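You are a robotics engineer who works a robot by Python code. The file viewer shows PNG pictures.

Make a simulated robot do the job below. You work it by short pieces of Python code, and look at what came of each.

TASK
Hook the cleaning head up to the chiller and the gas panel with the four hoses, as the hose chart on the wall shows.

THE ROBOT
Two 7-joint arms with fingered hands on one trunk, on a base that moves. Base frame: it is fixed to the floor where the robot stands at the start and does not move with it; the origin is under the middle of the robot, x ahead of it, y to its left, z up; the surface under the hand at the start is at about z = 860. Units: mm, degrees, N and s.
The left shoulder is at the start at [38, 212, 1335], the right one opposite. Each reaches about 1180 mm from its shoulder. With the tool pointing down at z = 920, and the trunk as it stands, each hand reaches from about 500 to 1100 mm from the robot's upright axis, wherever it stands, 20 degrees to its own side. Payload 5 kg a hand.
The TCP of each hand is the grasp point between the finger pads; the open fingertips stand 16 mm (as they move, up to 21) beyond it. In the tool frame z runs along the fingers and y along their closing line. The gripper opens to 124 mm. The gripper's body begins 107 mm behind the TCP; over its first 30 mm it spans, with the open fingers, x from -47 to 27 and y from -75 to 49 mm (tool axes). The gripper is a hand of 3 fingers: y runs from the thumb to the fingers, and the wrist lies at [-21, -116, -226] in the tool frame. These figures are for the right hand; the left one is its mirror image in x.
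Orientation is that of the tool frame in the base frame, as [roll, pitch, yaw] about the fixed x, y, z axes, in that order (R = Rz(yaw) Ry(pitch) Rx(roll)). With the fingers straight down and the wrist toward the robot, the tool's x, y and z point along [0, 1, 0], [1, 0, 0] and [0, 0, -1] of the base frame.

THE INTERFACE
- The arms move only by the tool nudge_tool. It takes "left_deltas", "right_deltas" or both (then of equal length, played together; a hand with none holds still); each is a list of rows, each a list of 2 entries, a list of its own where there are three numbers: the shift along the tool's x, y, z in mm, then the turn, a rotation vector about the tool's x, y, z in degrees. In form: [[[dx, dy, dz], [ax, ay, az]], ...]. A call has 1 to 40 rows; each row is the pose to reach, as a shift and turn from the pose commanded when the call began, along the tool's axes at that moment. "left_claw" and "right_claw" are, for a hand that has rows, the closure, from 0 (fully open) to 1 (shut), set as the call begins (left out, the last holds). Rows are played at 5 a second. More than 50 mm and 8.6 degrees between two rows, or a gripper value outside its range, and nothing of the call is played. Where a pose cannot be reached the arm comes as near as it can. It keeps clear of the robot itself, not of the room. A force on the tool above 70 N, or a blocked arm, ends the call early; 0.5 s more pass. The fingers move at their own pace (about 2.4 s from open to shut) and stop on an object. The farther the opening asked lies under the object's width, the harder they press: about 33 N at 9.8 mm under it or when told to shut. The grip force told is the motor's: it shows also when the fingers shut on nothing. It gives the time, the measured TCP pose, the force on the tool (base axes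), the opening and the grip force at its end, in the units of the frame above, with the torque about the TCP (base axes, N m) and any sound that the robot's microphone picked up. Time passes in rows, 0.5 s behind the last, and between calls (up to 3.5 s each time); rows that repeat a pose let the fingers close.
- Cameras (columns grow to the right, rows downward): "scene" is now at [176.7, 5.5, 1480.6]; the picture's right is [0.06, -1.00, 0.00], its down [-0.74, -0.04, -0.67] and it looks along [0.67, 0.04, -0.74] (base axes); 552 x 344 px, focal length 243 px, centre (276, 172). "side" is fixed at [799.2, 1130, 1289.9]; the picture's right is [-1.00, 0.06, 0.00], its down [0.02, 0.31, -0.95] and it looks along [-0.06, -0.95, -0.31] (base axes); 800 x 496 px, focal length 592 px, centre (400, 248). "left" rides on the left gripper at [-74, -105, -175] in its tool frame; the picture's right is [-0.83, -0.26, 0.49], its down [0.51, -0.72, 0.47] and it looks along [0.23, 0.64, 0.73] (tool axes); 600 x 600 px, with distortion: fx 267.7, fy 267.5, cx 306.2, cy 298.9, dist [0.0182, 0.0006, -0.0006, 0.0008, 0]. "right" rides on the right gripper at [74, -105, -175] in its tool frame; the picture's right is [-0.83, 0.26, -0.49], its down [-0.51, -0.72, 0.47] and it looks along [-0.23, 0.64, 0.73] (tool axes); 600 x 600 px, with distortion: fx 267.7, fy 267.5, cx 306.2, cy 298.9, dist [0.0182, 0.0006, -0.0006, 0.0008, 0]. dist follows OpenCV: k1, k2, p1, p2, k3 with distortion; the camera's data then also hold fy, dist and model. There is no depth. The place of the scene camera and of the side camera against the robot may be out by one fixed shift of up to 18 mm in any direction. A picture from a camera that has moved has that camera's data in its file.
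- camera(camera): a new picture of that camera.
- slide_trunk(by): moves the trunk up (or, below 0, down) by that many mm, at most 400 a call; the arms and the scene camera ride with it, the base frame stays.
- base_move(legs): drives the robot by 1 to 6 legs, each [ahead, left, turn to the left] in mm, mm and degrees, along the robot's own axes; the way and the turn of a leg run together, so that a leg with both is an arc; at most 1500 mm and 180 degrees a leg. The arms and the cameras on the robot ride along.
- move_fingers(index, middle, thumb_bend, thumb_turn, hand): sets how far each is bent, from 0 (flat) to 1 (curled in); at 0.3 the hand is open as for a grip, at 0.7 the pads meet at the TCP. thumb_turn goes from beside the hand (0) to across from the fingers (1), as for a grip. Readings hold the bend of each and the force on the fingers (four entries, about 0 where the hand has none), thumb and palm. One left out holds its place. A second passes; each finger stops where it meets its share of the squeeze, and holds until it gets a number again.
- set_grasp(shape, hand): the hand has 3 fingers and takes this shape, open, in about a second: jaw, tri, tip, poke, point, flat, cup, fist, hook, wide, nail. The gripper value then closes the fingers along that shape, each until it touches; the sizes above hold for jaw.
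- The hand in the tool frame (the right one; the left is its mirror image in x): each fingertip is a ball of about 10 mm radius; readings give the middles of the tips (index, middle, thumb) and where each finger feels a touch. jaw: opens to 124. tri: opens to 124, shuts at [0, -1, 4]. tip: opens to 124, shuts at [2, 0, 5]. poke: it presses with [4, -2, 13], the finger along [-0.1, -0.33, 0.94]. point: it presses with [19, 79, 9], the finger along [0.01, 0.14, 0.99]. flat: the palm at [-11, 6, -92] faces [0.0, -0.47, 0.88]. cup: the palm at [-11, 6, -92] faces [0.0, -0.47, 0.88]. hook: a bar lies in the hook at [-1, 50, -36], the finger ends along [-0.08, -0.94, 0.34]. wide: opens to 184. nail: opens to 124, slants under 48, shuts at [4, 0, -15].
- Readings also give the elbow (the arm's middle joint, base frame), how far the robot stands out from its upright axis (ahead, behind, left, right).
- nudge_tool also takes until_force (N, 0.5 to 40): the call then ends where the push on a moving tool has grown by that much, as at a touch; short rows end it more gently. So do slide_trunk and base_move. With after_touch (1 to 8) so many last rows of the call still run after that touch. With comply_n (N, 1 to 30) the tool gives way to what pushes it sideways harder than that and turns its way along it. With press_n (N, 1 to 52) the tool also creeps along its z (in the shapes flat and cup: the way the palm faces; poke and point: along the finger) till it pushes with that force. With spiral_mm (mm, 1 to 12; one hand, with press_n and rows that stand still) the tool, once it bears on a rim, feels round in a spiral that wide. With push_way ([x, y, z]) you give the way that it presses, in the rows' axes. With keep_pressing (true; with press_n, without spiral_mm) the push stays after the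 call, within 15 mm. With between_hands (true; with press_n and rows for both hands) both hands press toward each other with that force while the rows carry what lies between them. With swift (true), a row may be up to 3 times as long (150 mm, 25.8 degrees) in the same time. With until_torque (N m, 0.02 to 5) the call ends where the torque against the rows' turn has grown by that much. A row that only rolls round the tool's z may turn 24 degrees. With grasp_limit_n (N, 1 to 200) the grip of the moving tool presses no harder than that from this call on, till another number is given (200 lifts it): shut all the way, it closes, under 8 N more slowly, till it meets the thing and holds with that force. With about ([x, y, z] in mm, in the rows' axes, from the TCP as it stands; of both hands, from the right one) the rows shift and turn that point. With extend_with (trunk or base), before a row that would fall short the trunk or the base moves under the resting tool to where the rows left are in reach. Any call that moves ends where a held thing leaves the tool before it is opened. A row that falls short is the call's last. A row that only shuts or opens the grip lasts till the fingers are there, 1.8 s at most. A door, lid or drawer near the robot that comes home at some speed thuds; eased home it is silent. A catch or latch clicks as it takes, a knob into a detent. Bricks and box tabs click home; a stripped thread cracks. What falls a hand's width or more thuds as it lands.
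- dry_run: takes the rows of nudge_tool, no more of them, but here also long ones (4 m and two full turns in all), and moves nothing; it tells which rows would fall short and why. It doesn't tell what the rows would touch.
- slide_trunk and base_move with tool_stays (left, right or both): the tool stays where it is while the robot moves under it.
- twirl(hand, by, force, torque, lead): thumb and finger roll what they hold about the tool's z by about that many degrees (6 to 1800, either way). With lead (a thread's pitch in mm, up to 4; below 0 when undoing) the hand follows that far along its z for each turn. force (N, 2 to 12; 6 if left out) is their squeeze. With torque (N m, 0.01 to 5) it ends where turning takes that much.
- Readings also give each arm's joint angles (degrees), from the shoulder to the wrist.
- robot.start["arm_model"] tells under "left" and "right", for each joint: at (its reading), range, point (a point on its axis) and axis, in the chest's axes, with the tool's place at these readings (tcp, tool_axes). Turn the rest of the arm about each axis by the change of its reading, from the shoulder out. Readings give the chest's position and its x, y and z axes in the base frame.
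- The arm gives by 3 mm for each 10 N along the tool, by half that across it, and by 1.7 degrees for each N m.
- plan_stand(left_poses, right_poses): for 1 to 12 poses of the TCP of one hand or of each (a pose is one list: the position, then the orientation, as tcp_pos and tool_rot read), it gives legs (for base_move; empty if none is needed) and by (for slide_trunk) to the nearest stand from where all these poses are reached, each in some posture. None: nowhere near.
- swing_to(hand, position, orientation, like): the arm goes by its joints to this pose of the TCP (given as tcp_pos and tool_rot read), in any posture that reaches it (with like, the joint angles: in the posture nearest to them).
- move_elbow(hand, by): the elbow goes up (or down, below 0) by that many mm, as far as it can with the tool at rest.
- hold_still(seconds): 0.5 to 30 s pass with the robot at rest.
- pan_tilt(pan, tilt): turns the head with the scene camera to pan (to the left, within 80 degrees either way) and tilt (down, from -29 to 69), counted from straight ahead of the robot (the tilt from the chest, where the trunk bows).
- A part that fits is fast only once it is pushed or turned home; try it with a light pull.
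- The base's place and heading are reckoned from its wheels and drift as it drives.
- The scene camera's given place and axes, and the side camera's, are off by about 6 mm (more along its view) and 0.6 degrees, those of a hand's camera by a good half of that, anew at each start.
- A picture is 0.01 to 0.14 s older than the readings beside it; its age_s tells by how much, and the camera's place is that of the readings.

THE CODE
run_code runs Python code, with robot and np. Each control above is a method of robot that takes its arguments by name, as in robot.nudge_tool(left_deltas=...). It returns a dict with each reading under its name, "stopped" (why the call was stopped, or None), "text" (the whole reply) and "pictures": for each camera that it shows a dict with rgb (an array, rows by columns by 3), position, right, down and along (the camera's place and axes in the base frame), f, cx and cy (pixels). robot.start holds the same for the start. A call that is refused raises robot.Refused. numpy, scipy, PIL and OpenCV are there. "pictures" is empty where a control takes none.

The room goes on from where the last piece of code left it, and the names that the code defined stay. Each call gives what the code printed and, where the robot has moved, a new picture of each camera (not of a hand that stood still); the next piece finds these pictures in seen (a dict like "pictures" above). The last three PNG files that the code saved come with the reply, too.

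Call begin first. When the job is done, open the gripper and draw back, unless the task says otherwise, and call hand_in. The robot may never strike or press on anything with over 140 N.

Request:
begin()

```text
The code runs in /workdir/runs/start0.
clock: 0.0
left_tcp_pos: [566.1, 205.8, 1225.2]
left_tool_rot: [-180.0, 0.0, 90.0]
left_contact_force: [-0.5, -0.4, 0.4]
left_wrist_torque: [-0.02, 0.02, 0.0]
left_width: 123.6
left_gripper_force: 0.1
left_shape: jaw
left_bend: [0.3, 0.3, 0.3, 0.97]
left_finger forces: [0.0, 0.0, 0.0, 0.1, 0.0, 0.0]
left_fingertips: [[-8.3, 70.6, 4.0], [15.8, 71.2, 5.4], [0.1, -72.3, 1.7]]
left_joint angles: [83.0, 56.1, -44.8, 134.0, 62.0, -103.0, 61.9]
left_elbow: [311.2, 595.1, 1244.9]
right_tcp_pos: [725.7, -321.6, 1206.4]
right_tool_rot: [-180.0, 0.0, 90.0]
right_contact_force: [0.7, 0.7, 0.0]
right_wrist_torque: [0.01, -0.04, 0.01]
right_width: 123.8
right_gripper_force: 0.0
right_shape: jaw
right_bend: [0.3, 0.3, 0.3, 0.97]
right_finger forces: [0.0, 0.0, 0.0, 0.0, 0.1, 0.0]
right_fingertips: [[9.1, 71.6, 3.9], [-16.1, 71.6, 5.9], [0.2, -71.3, 1.8]]
right_joint angles: [62.6, 25.1, -3.4, 108.9, 28.1, -114.8, 12.0]
right_elbow: [379.1, -412.4, 1062.3]
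trunk travel left (down, up): [-520.0, 44.0]
robot x, y, heading: [3.9, 1.2, 0.2]
stands out: [821.0, 260.0, 684.0, 494.0]
chest position: [19.4, -0.7, 1340.3]
chest axes: [[0.9598, 0.0, -0.2806], [0.0, 1.0, 0.0], [0.2806, 0.0, 0.9598]]
head pan, tilt: [3.3, 47.6]
at 0 s; pictures: scene, right, left, side
```

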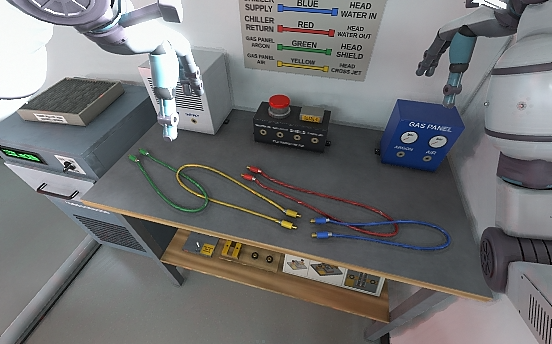

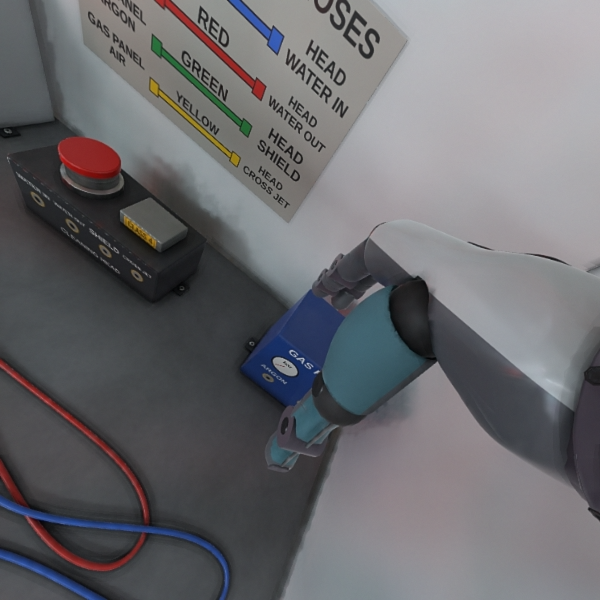

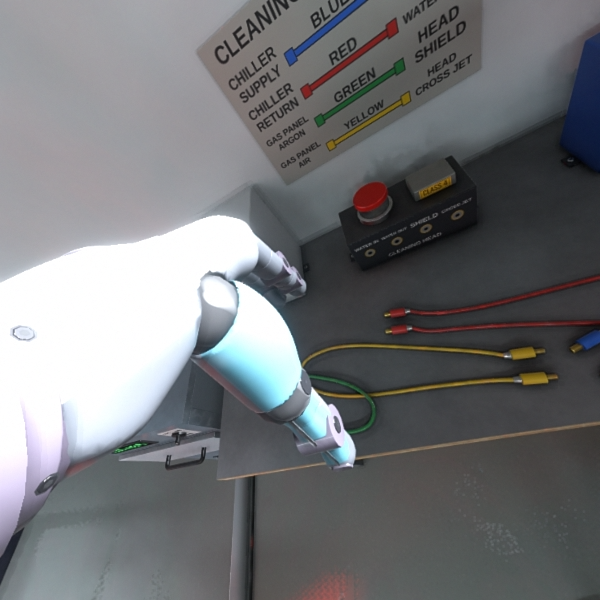

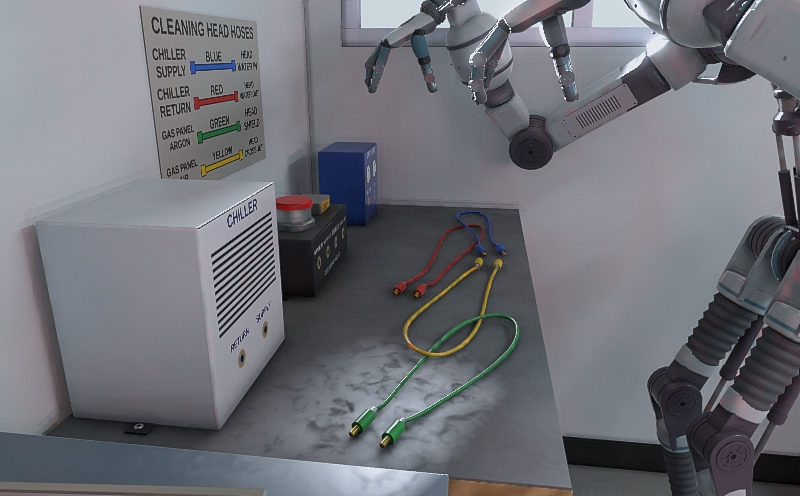

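```python
import numpy as np, cv2
from PIL import Image
print(robot.start.keys())
P=robot.start['pictures']
for k,v in P.items():
    print(k,{a:(b if a!='rgb' else b.shape) for a,b in v.items()})
def up(p,name,box=None,s=3):
    im=p['rgb'] if isinstance(p,dict) else p
    if box: im=im[box[1]:box[3],box[0]:box[2]]
    im=cv2.resize(im,None,fx=s,fy=s,interpolation=cv2.INTER_CUBIC)
    Image.fromarray(im).save(name)
up(P['scene'],'a.png',None,3)
up(P['side'],'b.png',(150,120,600,480),3)
print(robot.start['arm_model'])
```

```text
dict_keys(['stopped', 'text', 'clock', 'left_tcp_pos', 'left_tool_rot', 'left_contact_force', 'left_wrist_torque', 'left_width', 'left_gripper_force', 'left_shape', 'left_bend', 'left_finger forces', 'left_fingertips', 'left_joint angles', 'left_elbow', 'right_tcp_pos', 'right_tool_rot', 'right_contact_force', 'right_wrist_torque', 'right_width', 'right_gripper_force', 'right_shape', 'right_bend', 'right_finger forces', 'right_fingertips', 'right_joint angles', 'right_elbow', 'trunk travel left (down, up)', 'robot x, y, heading', 'stands out', 'chest position', 'chest axes', 'head pan, tilt', 'pictures', 'arm_model'])
scene {'position': array([ 176.7,    5.5, 1480.6]), 'right': array([ 0.0572, -0.9984,  0.    ]), 'down': array([-0.7368, -0.0422, -0.6748]), 'along': array([ 0.6737,  0.0386, -0.738 ]), 'f': 243.0, 'cx': 276.0, 'cy': 172.0, 'age_s': 0.046, 'rgb': (344, 552, 3)}
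right {'position': array([ 620. , -247.8, 1382. ]), 'right': array([ 0.2626, -0.8305,  0.4914]), 'down': array([-0.7217, -0.507 , -0.4712]), 'along': array([ 0.6404, -0.2309, -0.7325]), 'f': 267.7, 'cx': 306.2, 'cy': 298.9, 'fy': 267.5, 'dist': array([ 0.0182,  0.0006, -0.0006,  0.0008,  0.    ]), 'model': 'radial', 'age_s': 0.023, 'rgb': (600, 600, 3)}
left {'position': array([ 459.9,  131.7, 1400.7]), 'right': array([-0.2608, -0.8305, -0.4921]), 'down': array([-0.7218,  0.5063, -0.4719]), 'along': array([ 0.6411,  0.2322, -0.7315]), 'f': 267.7, 'cx': 306.2, 'cy': 298.9, 'fy': 267.5, 'dist': array([ 0.0182,  0.0006, -0.0006,  0.0008,  0.    ]), 'model': 'radial', 'age_s': 0.018, 'rgb': (600, 600, 3)}
side {'position': array([ 799.2, 1130. , 1289.9]), 'right': array([-0.9982,  0.0593,  0.    ]), 'down': array([ 0.0184,  0.3098, -0.9506]), 'along': array([-0.0564, -0.9489, -0.3104]), 'f': 592.3, 'cx': 400.0, 'cy': 248.0, 'age_s': 0.071, 'rgb': (496, 800, 3)}
{'left': {'at': [82.96, 56.07, -44.79, 133.99, 61.99, -102.96, 61.85], 'range': [[-66.0, 170.0], [-23.0, 147.0], [-147.0, 147.0], [2.0, 144.0], [-164.0, 164.0], [-115.0, 115.0], [-172.0, 172.0]], 'point': [[20.0, 127.9, 0.0], [20.0, 211.7, 0.0], [99.5, 330.8, -9.8], [309.0, 594.5, -10.0], [353.4, 484.8, 75.0], [382.0, 226.8, 226.0], [426.1, 226.8, 193.1]], 'axis': [[0.0, -1.0, 0.0], [0.1226, 0.0, 0.9925], [-0.554, -0.8297, 0.0684], [0.4981, -0.3962, -0.7713], [-0.0953, 0.8592, -0.5028], [-0.527, -0.472, -0.7067], [-0.8016, 0.0, 0.5978]], 'slides': [False, False, False, False, False, False, False], 'tcp': [556.4, 205.4, 42.0], 'tool_axes': [[-0.0002, 1.0, -0.0002], [0.9599, 0.0002, 0.2804], [0.2804, -0.0002, -0.9599]]}, 'right': {'at': [62.6, 25.08, -3.41, 108.89, 28.08, -114.77, 11.98], 'range': [[-66.0, 170.0], [-23.0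, 147.0], [-147.0, 147.0], [2.0, 144.0], [-164.0, 164.0], [-115.0, 115.0], [-172.0, 172.0]], 'point': [[20.0, -128.0, 0.0], [20.0, -211.7, 0.0], [135.4, -272.6, -59.8], [422.0, -412.6, -168.0], [482.5, -399.8, -36.0], [541.2, -343.2, 253.1], [585.3, -343.2, 220.2]], 'axis': [[0.0, -1.0, 0.0], [-0.4602, 0.0, -0.8878], [0.8041, -0.4239, -0.4168], [-0.3483, -0.9041, 0.2476], [0.1954, 0.1883, 0.9625], [0.1242, -0.9782, 0.1662], [0.8014, 0.0002, -0.5981]], 'slides': [False, False, False, False, False, False, False], 'tcp': [715.5, -321.8, 69.0], 'tool_axes': [[0.0, 1.0, 0.0003], [0.96, -0.0001, 0.2801], [0.2801, 0.0002, -0.96]]}}
at 0 s; pictures: a.png, b.png
```

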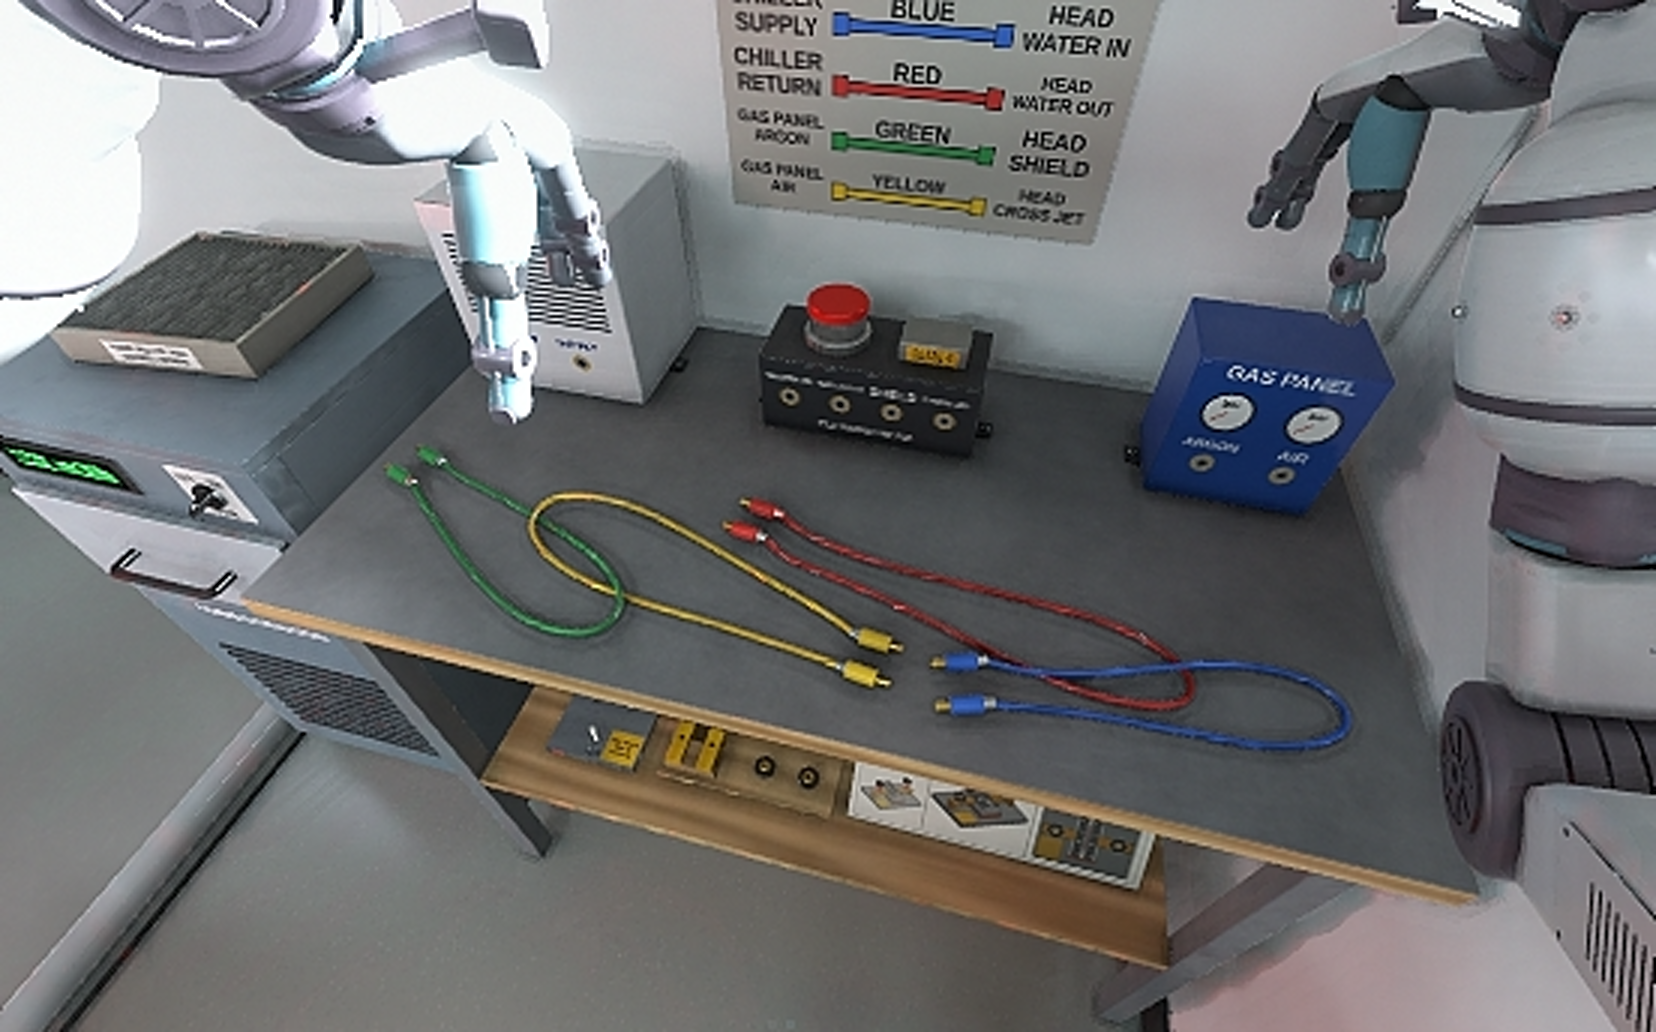

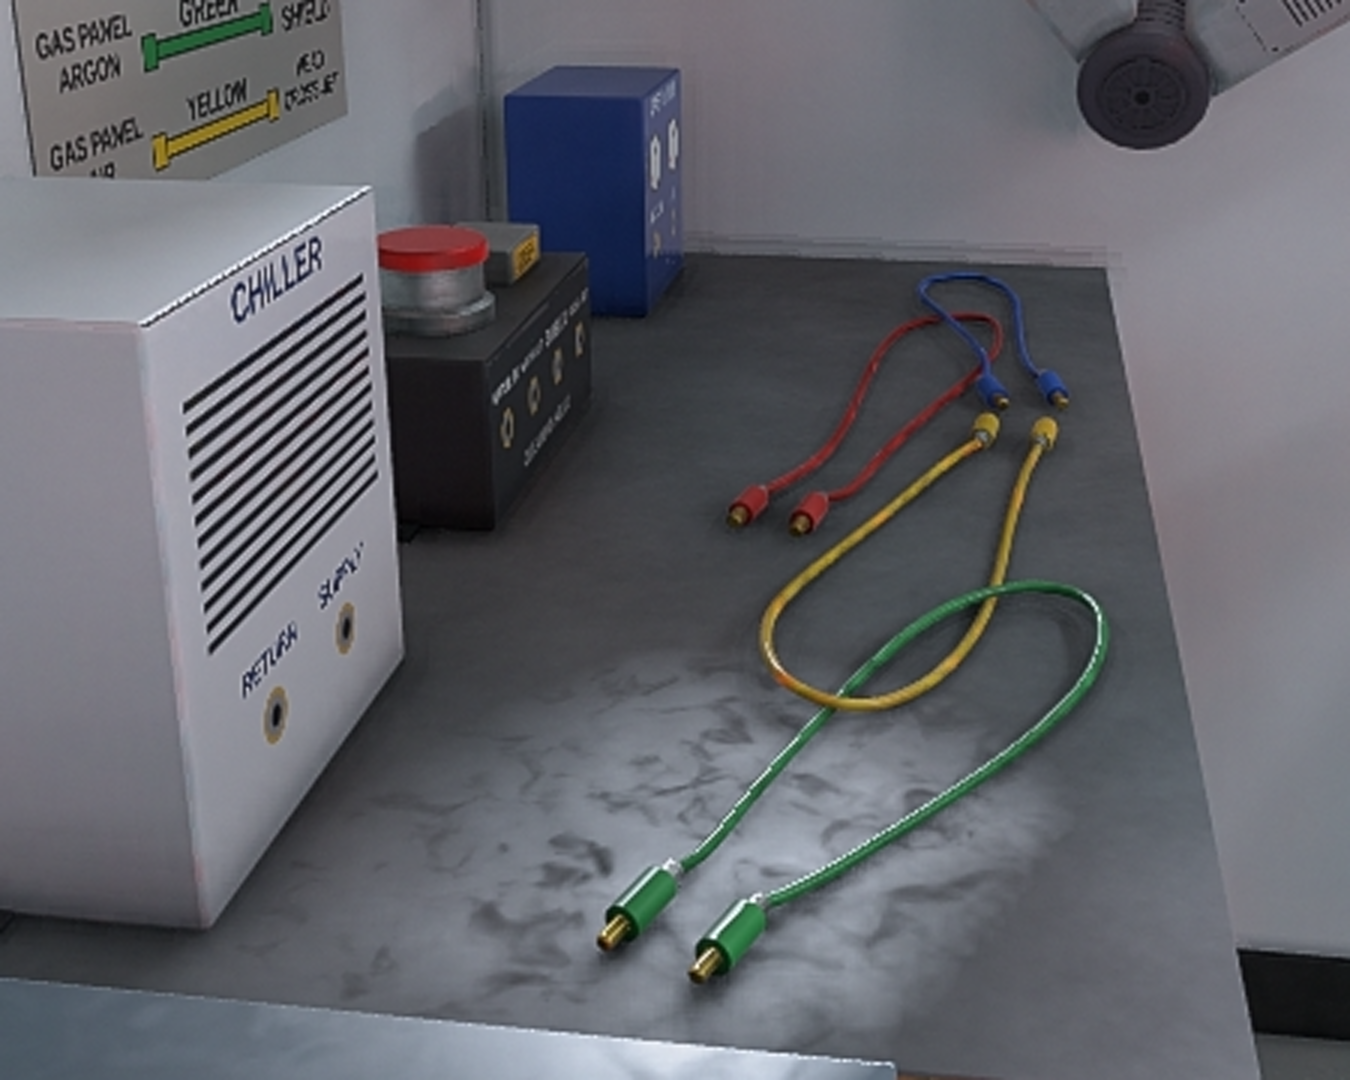

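```python
from scipy.spatial.transform import Rotation as Rot
def KD(p):
    K=np.array([[p['f'],0,p['cx']],[0,p.get('fy',p['f']),p['cy']],[0,0,1.]])
    return K,np.array(p.get('dist',np.zeros(5)),float)
def camR(p): return np.array([p['right'],p['down'],p['along']]).T
def ray(p,uv):
    K,D=KD(p)
    n=cv2.undistortPoints(np.array([[uv]],float),K,D)[0,0]
    d=camR(p)@np.array([n[0],n[1],1.]); return np.array(p['position'],float),d/np.linalg.norm(d)
def proj(p,X):
    K,D=KD(p); X=np.atleast_2d(np.array(X,float))
    Xc=(X-p['position'])@camR(p)
    uv,_=cv2.projectPoints(Xc,np.zeros(3),np.zeros(3),K,D); return uv[:,0].squeeze()
def onz(p,uv,z):
    o,d=ray(p,uv); return o+d*(z-o[2])/d[2]
def tri(obs):
    A=np.zeros((3,3));b=np.zeros(3);rs=[ray(p,uv) for p,uv in obs]
    for o,d in rs:
        M=np.eye(3)-np.outer(d,d);A+=M;b+=M@o
    X=np.linalg.solve(A,b)
    return X,[round(float(np.linalg.norm(np.cross(X-o,d))),1) for o,d in rs]
np.set_printoptions(precision=1,suppress=True,linewidth=160)
S=P['scene'];D_=P['side'];L=P['left'];R_=P['right']
def sd(x,y): return (150+(x+.5)/3-.5,120+(y+.5)/3-.5)
def sc(x,y): return ((x+.5)/3-.5,(y+.5)/3-.5)
print('supply',tri([(S,sc(582,362)),(D_,sd(345,628))]))
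for n,a,b,c,d in [('win',(790,397),(507,428),(370,253),(38,199)),('wout',(840,404),(534,396),(397,241),(72,227)),('shield',(891,412),(558,367),(427,228),(105,252)),('cross',(944,421),(579,340),(457,215),(137,275))]:
    print(n,tri([(S,sc(*a)),(D_,sd(*b)),(L,c),(R_,d)]))
print('argon',tri([(S,sc(1201,462)),(D_,sd(656,243)),(R_,(268,378))]))
print('air',tri([(S,sc(1281,475)),(D_,sd(674,222))]))
for n,a,b in [('g1',(431,457),(643,900)),('g2',(400,476),(733,935)),('r1',(763,510),(750,503)),('r2',(745,531),(810,511)),('y1',(876,640),(986,427)),('y2',(861,673),(1044,431)),('b1',(962,662),(990,388)),('b2',(966,706),(1051,386))]:
    print(n,tri([(S,sc(*a)),(D_,sd(*b))]))
for a in [(243,597),(1478,893),(700,328),(1345,470)]:
    print(onz(S,sc(*a),860))
up(L,'a.png',(300,130,600,430),4)
up(R_,'b.png',(0,100,340,600),3)
```

```text
supply (array([941.8, 368.1, 922.9]), [2.7, 2.7])
win (array([893.7,  94.1, 923.1]), [8.0, 6.6, 5.9, 10.2])
wout (array([880.8,  31.9, 923.3]), [6.3, 6.5, 6.5, 8.7])
shield (array([868.2, -30.3, 923.7]), [6.1, 6.5, 5.4, 8.8])
cross (array([856.7, -91. , 923.8]), [7.3, 7.6, 7.5, 10.2])
argon (array([ 797. , -373.8,  927.8]), [6.8, 4.9, 10.2])
air (array([ 774.1, -453.4,  927.6]), [2.0, 2.0])
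g1 (array([803.3, 525.4, 876.7]), [3.4, 3.4])
g2 (array([769.1, 548.5, 875.9]), [3.0, 3.0])
r1 (array([737.1, 111.6, 878. ]), [2.9, 2.9])
r2 (array([702.1, 127.6, 879.1]), [1.9, 1.9])
y1 (array([567.4, -18. , 880.2]), [0.8, 0.8])
y2 (array([529.8,  -4.5, 881.2]), [0.8, 0.8])
b1 (array([548.4, -99.8, 880.7]), [1.8, 1.8])
b2 (array([ 502.7, -100.4,  881.2]), [1.9, 1.9])
[594.6 644.8 860. ]
[ 373.6 -492.8  860. ]
[1118.6  254.8  860. ]
[ 857.3 -589.1  860. ]
at 0 s; pictures: a.png, b.png
```

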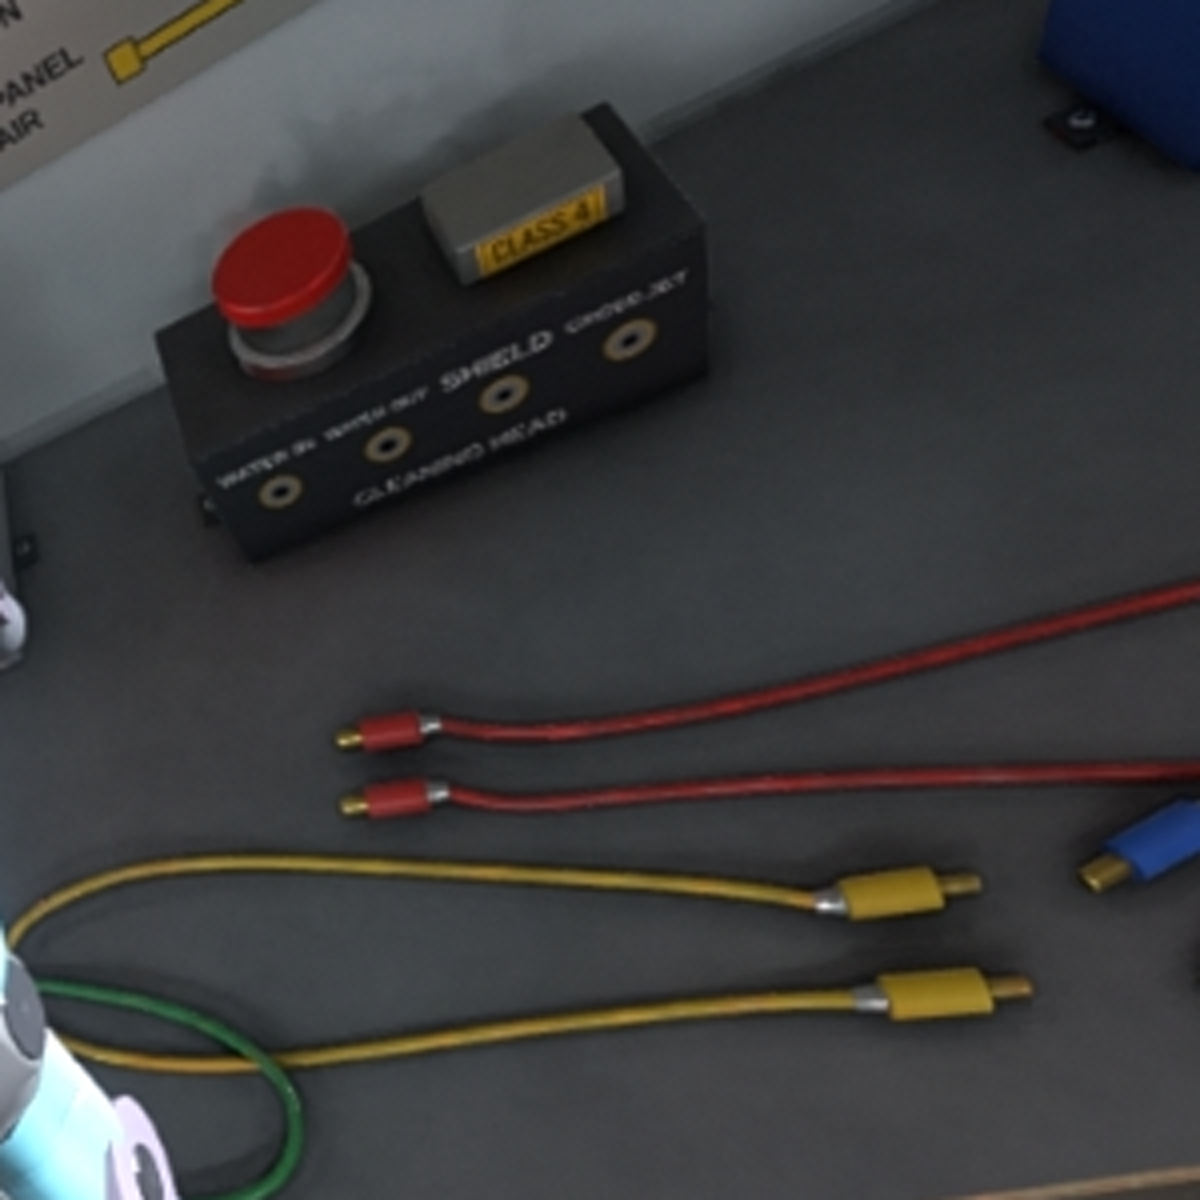

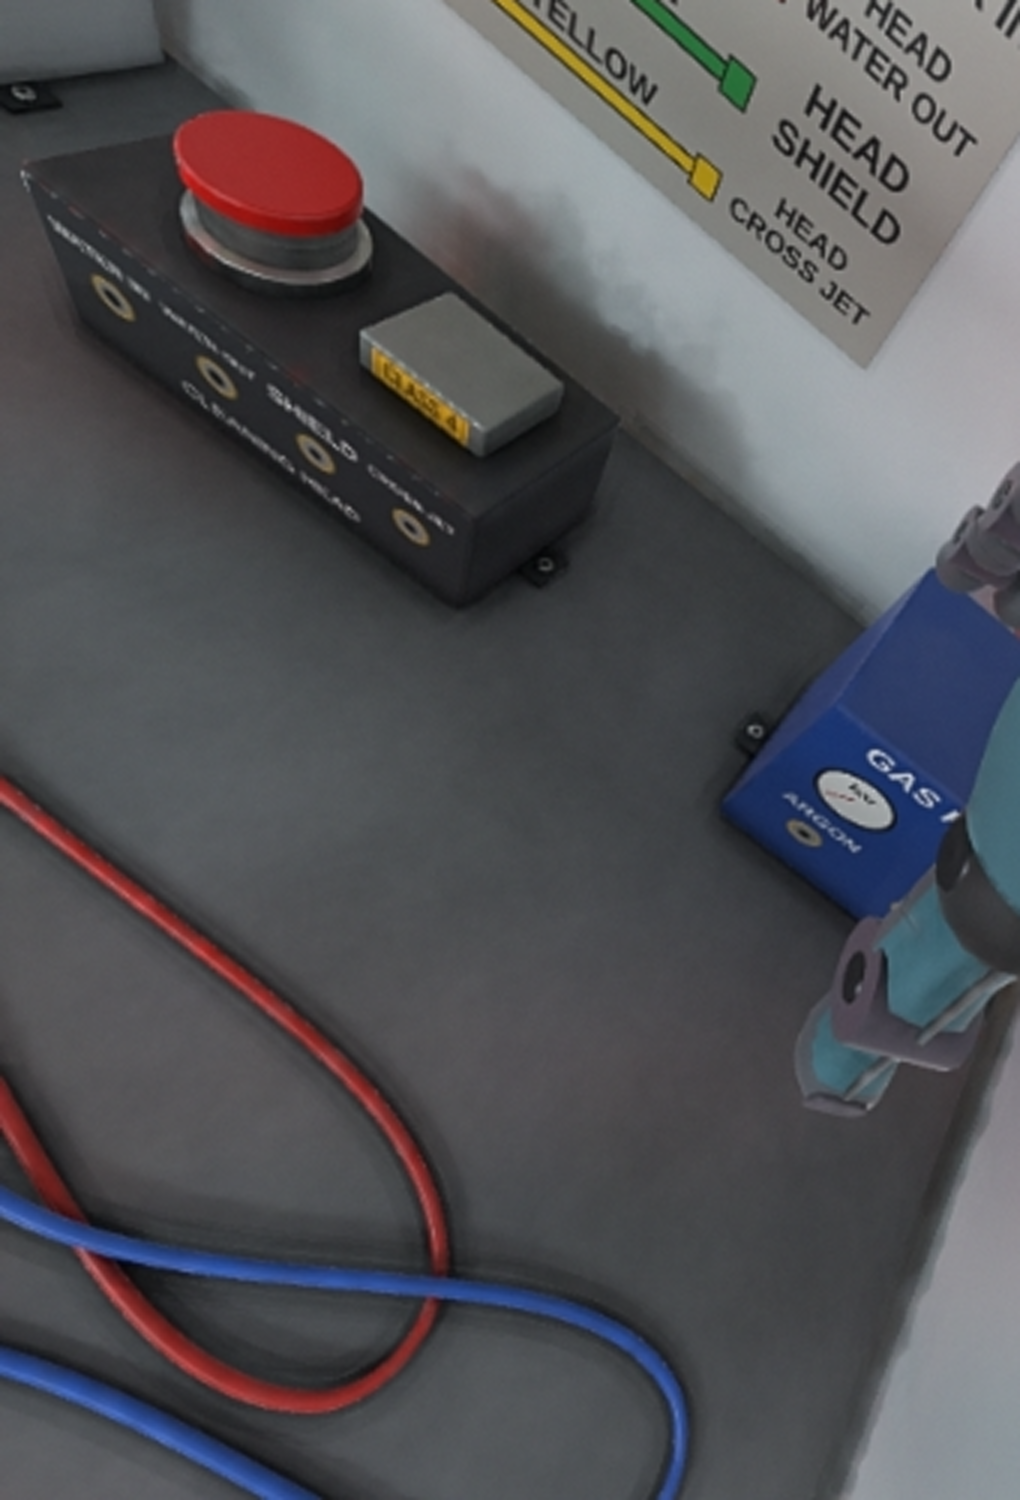

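```python
th=np.radians(-11.2)
U=np.array([np.cos(th),np.sin(th),0]);V=np.array([-np.sin(th),np.cos(th),0]);Z=np.array([0,0,1.])
B=np.array([U,V,Z])
print('baseboard',B@onz(D_,(570,462),0),B@onz(D_,(650,469),0))
print('table far edge',B@onz(D_,sd(1108,268),865),B@onz(D_,sd(700,255),865))
print('table corner',B@tri([(S,sc(1478,893)),(D_,sd(1108,268))])[0])
print('table near corner',B@tri([(S,sc(243,597)),(D_,(570,489))])[0])
print('chiller top front right',B@tri([(S,sc(596,205)),(D_,sd(370,186))])[0], 'bottom',B@tri([(S,sc(643,403)),(D_,sd(403,657))])[0])
print('chiller top front left',B@tri([(S,sc(416,200)),(D_,sd(142,324))])[0])
print('gas top front left',B@tri([(S,sc(1201,337)),(D_,sd(641,97))])[0],'right',B@tri([(S,sc(1394,378)),(D_,sd(680,68))])[0])
print('head top front left',B@tri([(S,sc(760,358)),(D_,sd(484,360))])[0],'right',B@tri([(S,sc(983,392)),(D_,sd(586,254))])[0])
print('scene wall/floor',B@onz(S,sc(1170,1025),0))
hoses={'g':[(418,450),(445,463),(530,514),(590,553),(620,595),(605,625),(565,633),(510,610),(455,550),(415,490),(388,467)],
'y':[(902,648),(855,632),(750,570),(650,512),(580,495),(540,508),(533,535),(560,567),(630,598),(835,665),(890,684)],
'r':[(742,502),(785,516),(840,552),(950,582),(1080,613),(1150,642),(1192,685),(1160,707),(1090,695),(1000,655),(900,606),(800,568),(765,540),(724,525)],
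'b':[(930,662),(990,662),(1070,672),(1200,665),(1290,678),(1340,705),(1340,735),(1280,747),(1130,722),(997,704),(934,706)]}
for k,v in hoses.items():
    X=np.array([B@onz(S,sc(*a),872) for a in v]); print(k,np.linalg.norm(np.diff(X,axis=0),axis=1).sum()); print(X[:,:2].round().tolist())
```

```text
baseboard [ 228.  -451.9    0. ] [ -26.8 -451.4    0. ]
table far edge [ 449.1 -432.6  865. ] [ 847.6 -430.5  865. ]
table corner [ 453.2 -399.1  874.6]
table near corner [457.7 742.5 864.6]
chiller top front right [ 855.5  474.5 1125.1] bottom [852.4 469.4 870.8]
chiller top front left [ 855.3  700.6 1114.7]
gas top front left [ 852.6 -159.7 1068.3] right [ 848.4 -335.9 1062.2]
head top front left [851.8 298.2 975.9] right [851.   36.  976.4]
scene wall/floor [ 506.1 -466.1    0. ]
g 810.97607609459
[[693.0, 698.0], [681.0, 652.0], [631.0, 509.0], [595.0, 416.0], [552.0, 360.0], [514.0, 358.0], [496.0, 392.0], [507.0, 460.0], [562.0, 560.0], [631.0, 659.0], [657.0, 715.0]]
y 938.6835348209844
[[562.0, 67.0], [568.0, 115.0], [616.0, 241.0], [668.0, 378.0], [672.0, 468.0], [642.0, 503.0], [603.0, 489.0], [570.0, 438.0], [551.0, 349.0], [527.0, 125.0], [520.0, 71.0]]
r 1037.8579580300434
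[[709.0, 282.0], [700.0, 227.0], [664.0, 154.0], [654.0, 33.0], [647.0, -99.0], [629.0, -167.0], [590.0, -203.0], [559.0, -173.0], [555.0, -111.0], [578.0, -26.0], [610.0, 78.0], [632.0, 190.0], [660.0, 238.0], [670.0, 290.0]]
b 778.2428208154804
[[553.0, 38.0], [568.0, -17.0], [576.0, -92.0], [614.0, -212.0], [621.0, -293.0], [602.0, -332.0], [571.0, -326.0], [545.0, -273.0], [537.0, -146.0], [525.0, -28.0], [508.0, 27.0]]
at 0 s; pictures: none, as the robot has not moved
```

```python
last=dict(robot.start)
def upd(r):
    global last
    last=dict(last); last.update(r); return r
def Rm(rpy): return Rot.from_euler('xyz',rpy,degrees=True).as_matrix()
def rpy(R): return Rot.from_matrix(R).as_euler('xyz',degrees=True)
def pose(h): return np.array(last[h+'_tcp_pos'],float),Rm(last[h+'_tool_rot'])
def st(h='left'):
    p,R=pose(h)
    print(h,'uvz',B@p,'rpy',np.array(last[h+'_tool_rot']),'F',B@np.array(last[h+'_contact_force']),'w',last[h+'_width'],'gf',last[h+'_gripper_force'],'elb',B@np.array(last[h+'_elbow']),'stop',last.get('stopped'))
r=upd(robot.base_move(legs=[[20,150,0],[0,0,-11.4]]))
print(r['text'])
```

```text
clock: 2.9
left_tcp_pos: [615.4, 239.0, 1224.0]
left_tool_rot: [-180.0, 0.2, 78.6]
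left_contact_force: [0.5, -0.1, -0.5]
left_wrist_torque: [-0.06, 0.04, 0.0]
left_width: 123.5
left_gripper_force: 0.1
left_shape: jaw
left_bend: [0.3, 0.3, 0.3, 0.97]
left_finger forces: [0.0, 0.1, 0.0, 0.1, 0.1, 0.0]
left_fingertips: [[-8.3, 70.6, 4.0], [15.8, 71.2, 5.4], [0.1, -72.3, 1.7]]
left_joint angles: [83.0, 56.1, -44.8, 134.0, 62.0, -103.0, 61.8]
left_elbow: [442.0, 671.2, 1247.1]
right_tcp_pos: [669.0, -308.5, 1206.9]
right_tool_rot: [-180.0, -0.1, 78.8]
right_contact_force: [0.0, 1.1, 0.2]
right_wrist_torque: [0.0, 0.0, -0.03]
right_width: 123.7
right_gripper_force: 0.0
right_shape: jaw
right_bend: [0.3, 0.3, 0.3, 0.97]
right_finger forces: [0.0, 0.0, 0.0, 0.0, 0.0, 0.0]
right_fingertips: [[9.1, 71.6, 3.9], [-16.1, 71.6, 5.9], [0.2, -71.3, 1.8]]
right_joint angles: [62.6, 25.1, -3.4, 108.9, 28.1, -114.8, 12.0]
right_elbow: [309.7, -333.0, 1058.8]
trunk travel left (down, up): [-520.0, 44.0]
robot x, y, heading: [18.9, 149.6, -11.5]
stands out: [821.0, 260.0, 685.0, 493.0]
chest position: [39.3, 146.6, 1340.9]
chest axes: [[0.941, -0.1889, -0.2806], [0.1964, 0.9805, -0.0011], [0.2754, -0.0541, 0.9598]]
head pan, tilt: [3.3, 47.6]
at 3 s; pictures: scene, right, left, side
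```

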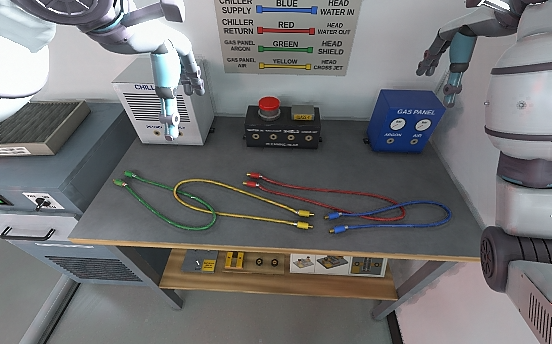

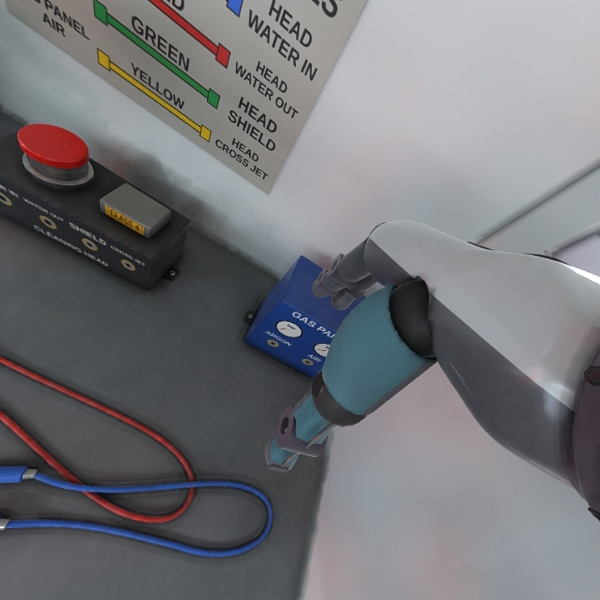

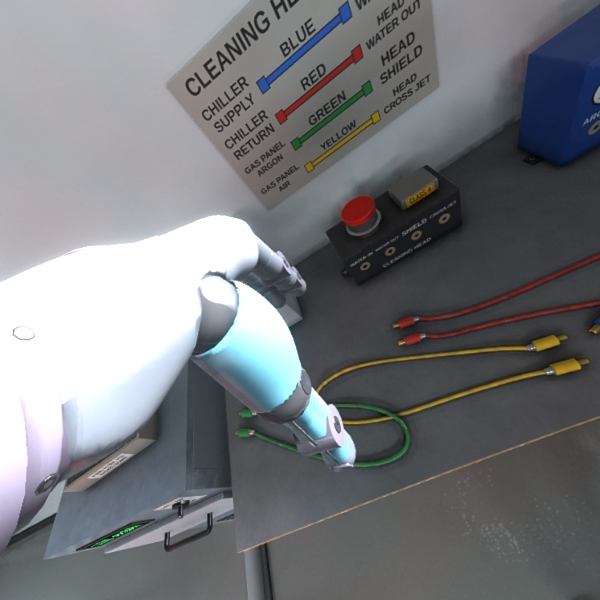

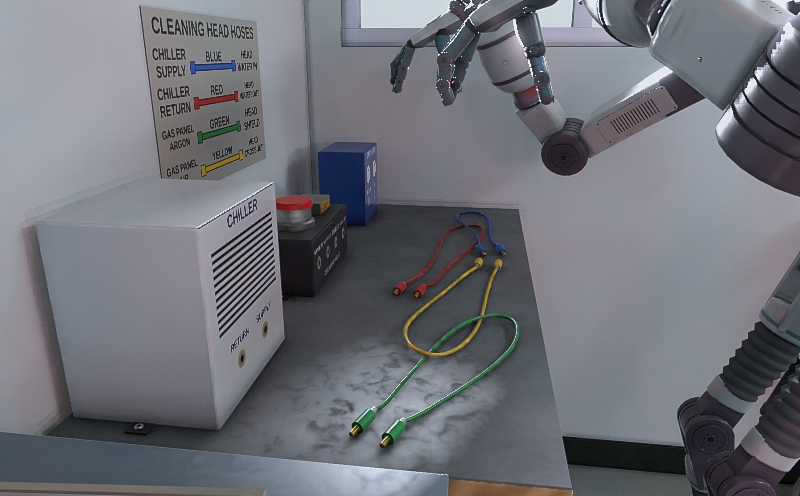

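```python
def Rt(psi,t,roll=0):
    # bench-frame tool axes: +x toward the nose heading psi, fingers leaning by t toward the nose
    a=np.radians(psi);t=np.radians(t)
    n=np.array([np.cos(a),np.sin(a),0]);x=n*np.cos(t)+Z*np.sin(t);z=n*np.sin(t)-Z*np.cos(t)
    R=np.array([x,np.cross(z,x),z]).T
    return Rot.from_rotvec(n*np.radians(roll)).as_matrix()@R
def bp(h):
    p,R=pose(h); return B@p,B@R
def rows_for(h,way,step=25,astep=5,start=None):
    p0,R0=start if start is not None else bp(h)
    rows=[];pa,Ra=p0,R0
    for p,R in way:
        p=np.array(p,float); R=Ra if R is None else R
        rv=Rot.from_matrix(Ra.T@R).as_rotvec()
        n=max(1,int(np.ceil(max(np.linalg.norm(p-pa)/step,np.degrees(np.linalg.norm(rv))/astep))))
        for i in range(1,n+1):
            pi=pa+(p-pa)*i/n;Ri=Ra@Rot.from_rotvec(rv*i/n).as_matrix()
            rows.append([(R0.T@(pi-p0)).tolist(),np.degrees(Rot.from_matrix(R0.T@Ri).as_rotvec()).tolist()])
        pa,Ra=p,R
    return rows
def dry(h,way,step=45,astep=8):
    r=robot.dry_run(**{h+'_deltas':rows_for(h,way,step,astep)[:40]}); return r['text']
def go(h,way,step=25,astep=5,claw=None,hold=0,**kw):
    rows=rows_for(h,way,step,astep); rows+= [rows[-1]]*hold
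    assert len(rows)<=40,len(rows)
    a={h+'_deltas':rows}
    if claw is not None: a[h+'_claw']=claw
    r=upd(robot.nudge_tool(**a,**kw))
    if r['stopped']: print('STOPPED',r['stopped'])
    return r
st('left');st('right')
for v in [630,544,266,77,-212,-295]:
    print(v,dry('left',[((700,v,1000),Rt(0,18)),((830,v,925),None)]))
for p in [(510,0,876),(700,260,876),(645,690,876)]:
    print(p,dry('left',[((p[0],p[1],1000),Rt(90,15)),(p,None)]))
```

```text
left uvz [ 557.3  354.  1224. ] rpy [-180.     0.2   78.6] F [ 0.5 -0.  -0.5] w 123.5 gf 0.1 elb [ 303.2  744.3 1247.1] stop None
right uvz [ 716.2 -172.7 1206.9] rpy [-180.    -0.1   78.8] F [-0.2  1.1  0.2] w 123.7 gf 0.0 elb [ 368.5 -266.5 1058.8] stop None
630 every row is in reach
left fingertips at the last pose, as now bent (base frame): [[915.0, 389.0, 920.0], [939.0, 385.0, 927.0], [951.0, 528.0, 925.0]]
544 every row is in reach
left fingertips at the last pose, as now bent (base frame): [[899.0, 305.0, 920.0], [922.0, 300.0, 927.0], [934.0, 444.0, 925.0]]
266 every row is in reach
left fingertips at the last pose, as now bent (base frame): [[845.0, 32.0, 919.0], [869.0, 28.0, 926.0], [881.0, 171.0, 924.0]]
77 every row is in reach
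left fingertips at the last pose, as now bent (base frame): [[809.0, -153.0, 918.0], [833.0, -158.0, 925.0], [844.0, -14.0, 923.0]]
-212 every row is in reach
left fingertips at the last pose, as now bent (base frame): [[753.0, -437.0, 917.0], [777.0, -441.0, 924.0], [789.0, -298.0, 922.0]]
-295 left hand would fall short: row 15, 16, 17, 18, 19, 20 (row 15: the arm would meet the other arm; short by 44.0 mm and 6.0 degrees; the last pose is in reach with the trunk moved by -200.0 mm; with extend_with the robot looks for a place from which the rows are in reach)
left fingertips at the last pose, as now bent (base frame): [[737.0, -518.0, 917.0], [761.0, -523.0, 924.0], [773.0, -379.0, 922.0]]
(510, 0, 876) every row is in reach
left fingertips at the last pose, as now bent (base frame): [[569.0, -120.0, 870.0], [574.0, -96.0, 875.0], [430.0, -84.0, 874.0]]
(700, 260, 876) every row is in reach
left fingertips at the last pose, as now bent (base frame): [[806.0, 99.0, 871.0], [810.0, 123.0, 876.0], [667.0, 134.0, 875.0]]
(645, 690, 876) every row is in reach
left fingertips at the last pose, as now bent (base frame): [[835.0, 531.0, 872.0], [839.0, 555.0, 878.0], [696.0, 567.0, 876.0]]
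at 3 s; pictures: scene, side
```

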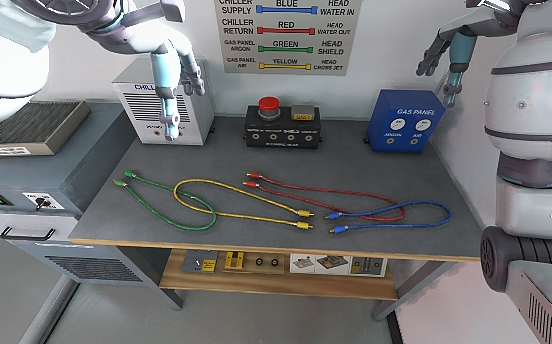

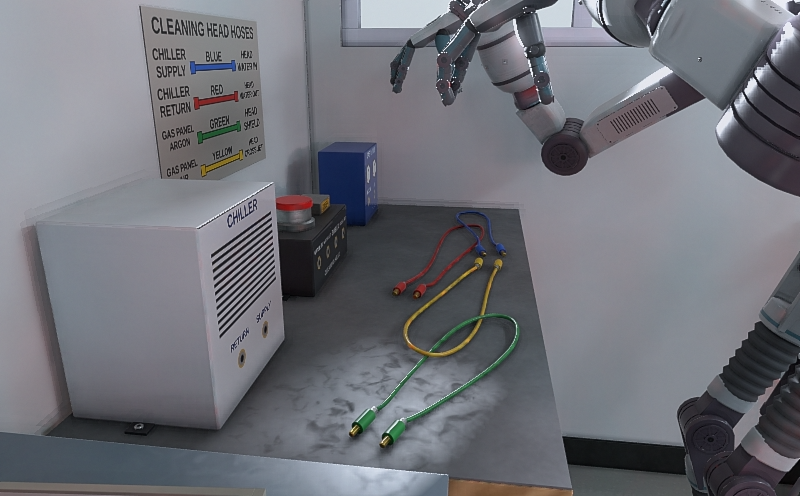

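```python
views=[]
def snap(h):
    r=robot.camera(camera=h); p=dict(r['pictures'][h]); 
    if h in('left','right'):
        upd({k:v for k,v in r.items() if k!='pictures'}); p['tp'],p['tR']=pose(h)
    p['name']=h
    return p
go('left',[((620,300,1100),Rt(90,0)),((680,280,1000),Rt(90,0))],hold=2)
st('left')
p=snap('left');views.append(p)
up(p,'a.png',(300,150,600,450),4)
print(last['text'])
```

```text
left uvz [679.2 278.7 999.3] rpy [-180.     0.1   78.5] F [0.2 0.6 0.6] w 123.5 gf 0.0 elb [ 336.3  671.  1133.8] stop None
taken
at 6 s; pictures: scene, left, side, a.png
```

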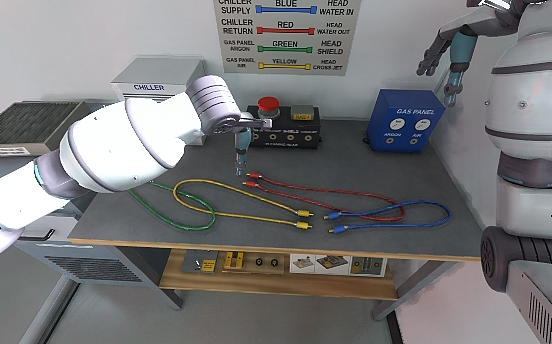

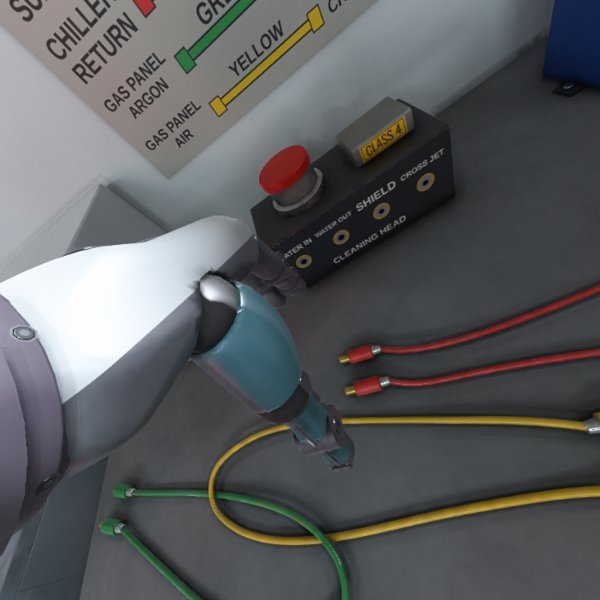

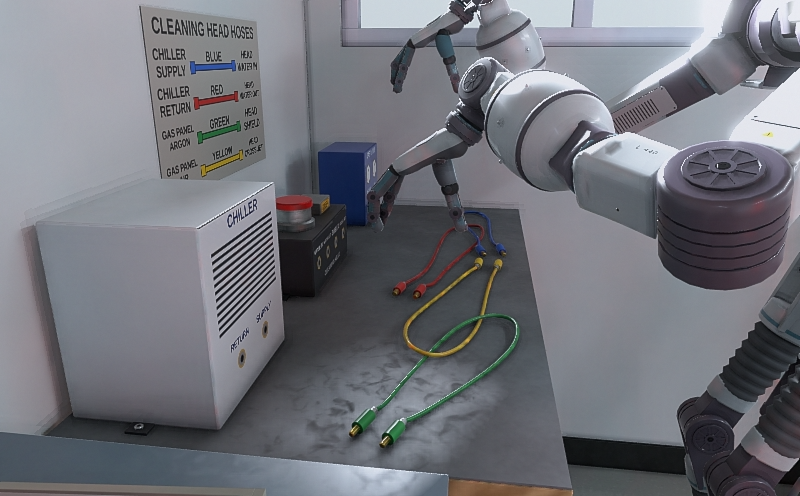

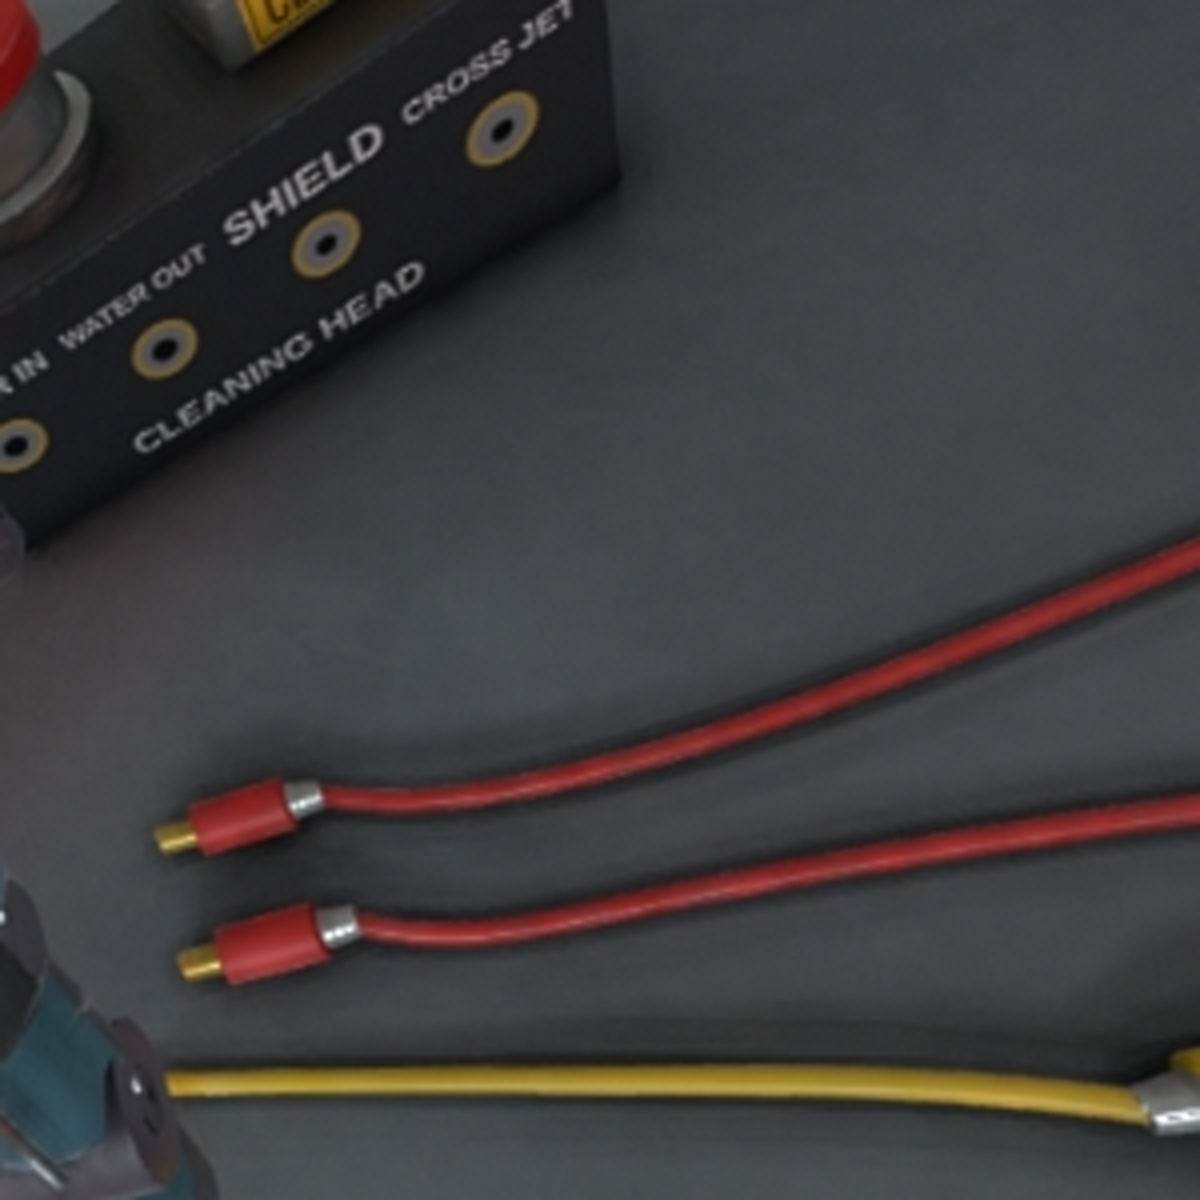

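```python
print(last.keys())
plan=[((720,350,1000),Rt(90,0)),((720,300,1010),Rt(50,0)),((700,230,1020),Rt(90,0,-25)),((660,150,1000),Rt(70,10)),((620,100,990),Rt(90,0))]
for p_,R in plan:
    print(dry('left',[(p_,R)]).split('\n')[0])
    go('left',[(p_,R)],hold=3); st('left')
    views.append(snap('left'))
def mosaic(ims,name,nc=3):
    h,w=ims[0].shape[:2]; nr=(len(ims)+nc-1)//nc
    M=np.zeros((nr*h,nc*w,3),np.uint8)
    for i,im in enumerate(ims): M[(i//nc)*h:(i//nc+1)*h,(i%nc)*w:(i%nc+1)*w]=im
    Image.fromarray(M).save(name)
mosaic([v['rgb'] for v in views],'a.png')
```

```text
dict_keys(['stopped', 'text', 'clock', 'left_tcp_pos', 'left_tool_rot', 'left_contact_force', 'left_wrist_torque', 'left_width', 'left_gripper_force', 'left_shape', 'left_bend', 'left_finger forces', 'left_fingertips', 'left_joint angles', 'left_elbow', 'right_tcp_pos', 'right_tool_rot', 'right_contact_force', 'right_wrist_torque', 'right_width', 'right_gripper_force', 'right_shape', 'right_bend', 'right_finger forces', 'right_fingertips', 'right_joint angles', 'right_elbow', 'trunk travel left (down, up)', 'robot x, y, heading', 'stands out', 'chest position', 'chest axes', 'head pan, tilt', 'pictures', 'arm_model', 'left_mean force', 'right_mean force', "left joints allow a turn about the tool's z of", 'taken'])
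every row is in reach
left uvz [ 721.7  351.  1002.8] rpy [180.    0.   79.1] F [ 1.1 -0.3  0.2] w 123.5 gf 0.1 elb [ 318.5  696.8 1150.7] stop None
every row is in reach
left uvz [ 720.1  299.4 1008.4] rpy [-179.9   -0.1   38.9] F [-0.5 -0.7  0.4] w 123.5 gf 0.1 elb [ 329.   695.9 1168.6] stop None
every row is in reach
left uvz [ 700.5  232.  1020. ] rpy [155.1   0.1  78.9] F [ 0.5 -0.3  0.5] w 123.5 gf 0.1 elb [ 312.4  639.3 1064.1] stop None
every row is in reach
left uvz [658.3 148.7 998.7] rpy [-179.9  -10.4   58.7] F [ 0.2 -1.   0. ] w 123.5 gf 0.1 elb [ 391.2  567.7 1098.4] stop None
every row is in reach
left uvz [620.8 100.8 990. ] rpy [179.9   0.   78.9] F [-0.1 -0.   0.8] w 123.5 gf 0.0 elb [ 387.7  515.5 1049.9] stop None
at 16 s; pictures: scene, left, side, a.png
```

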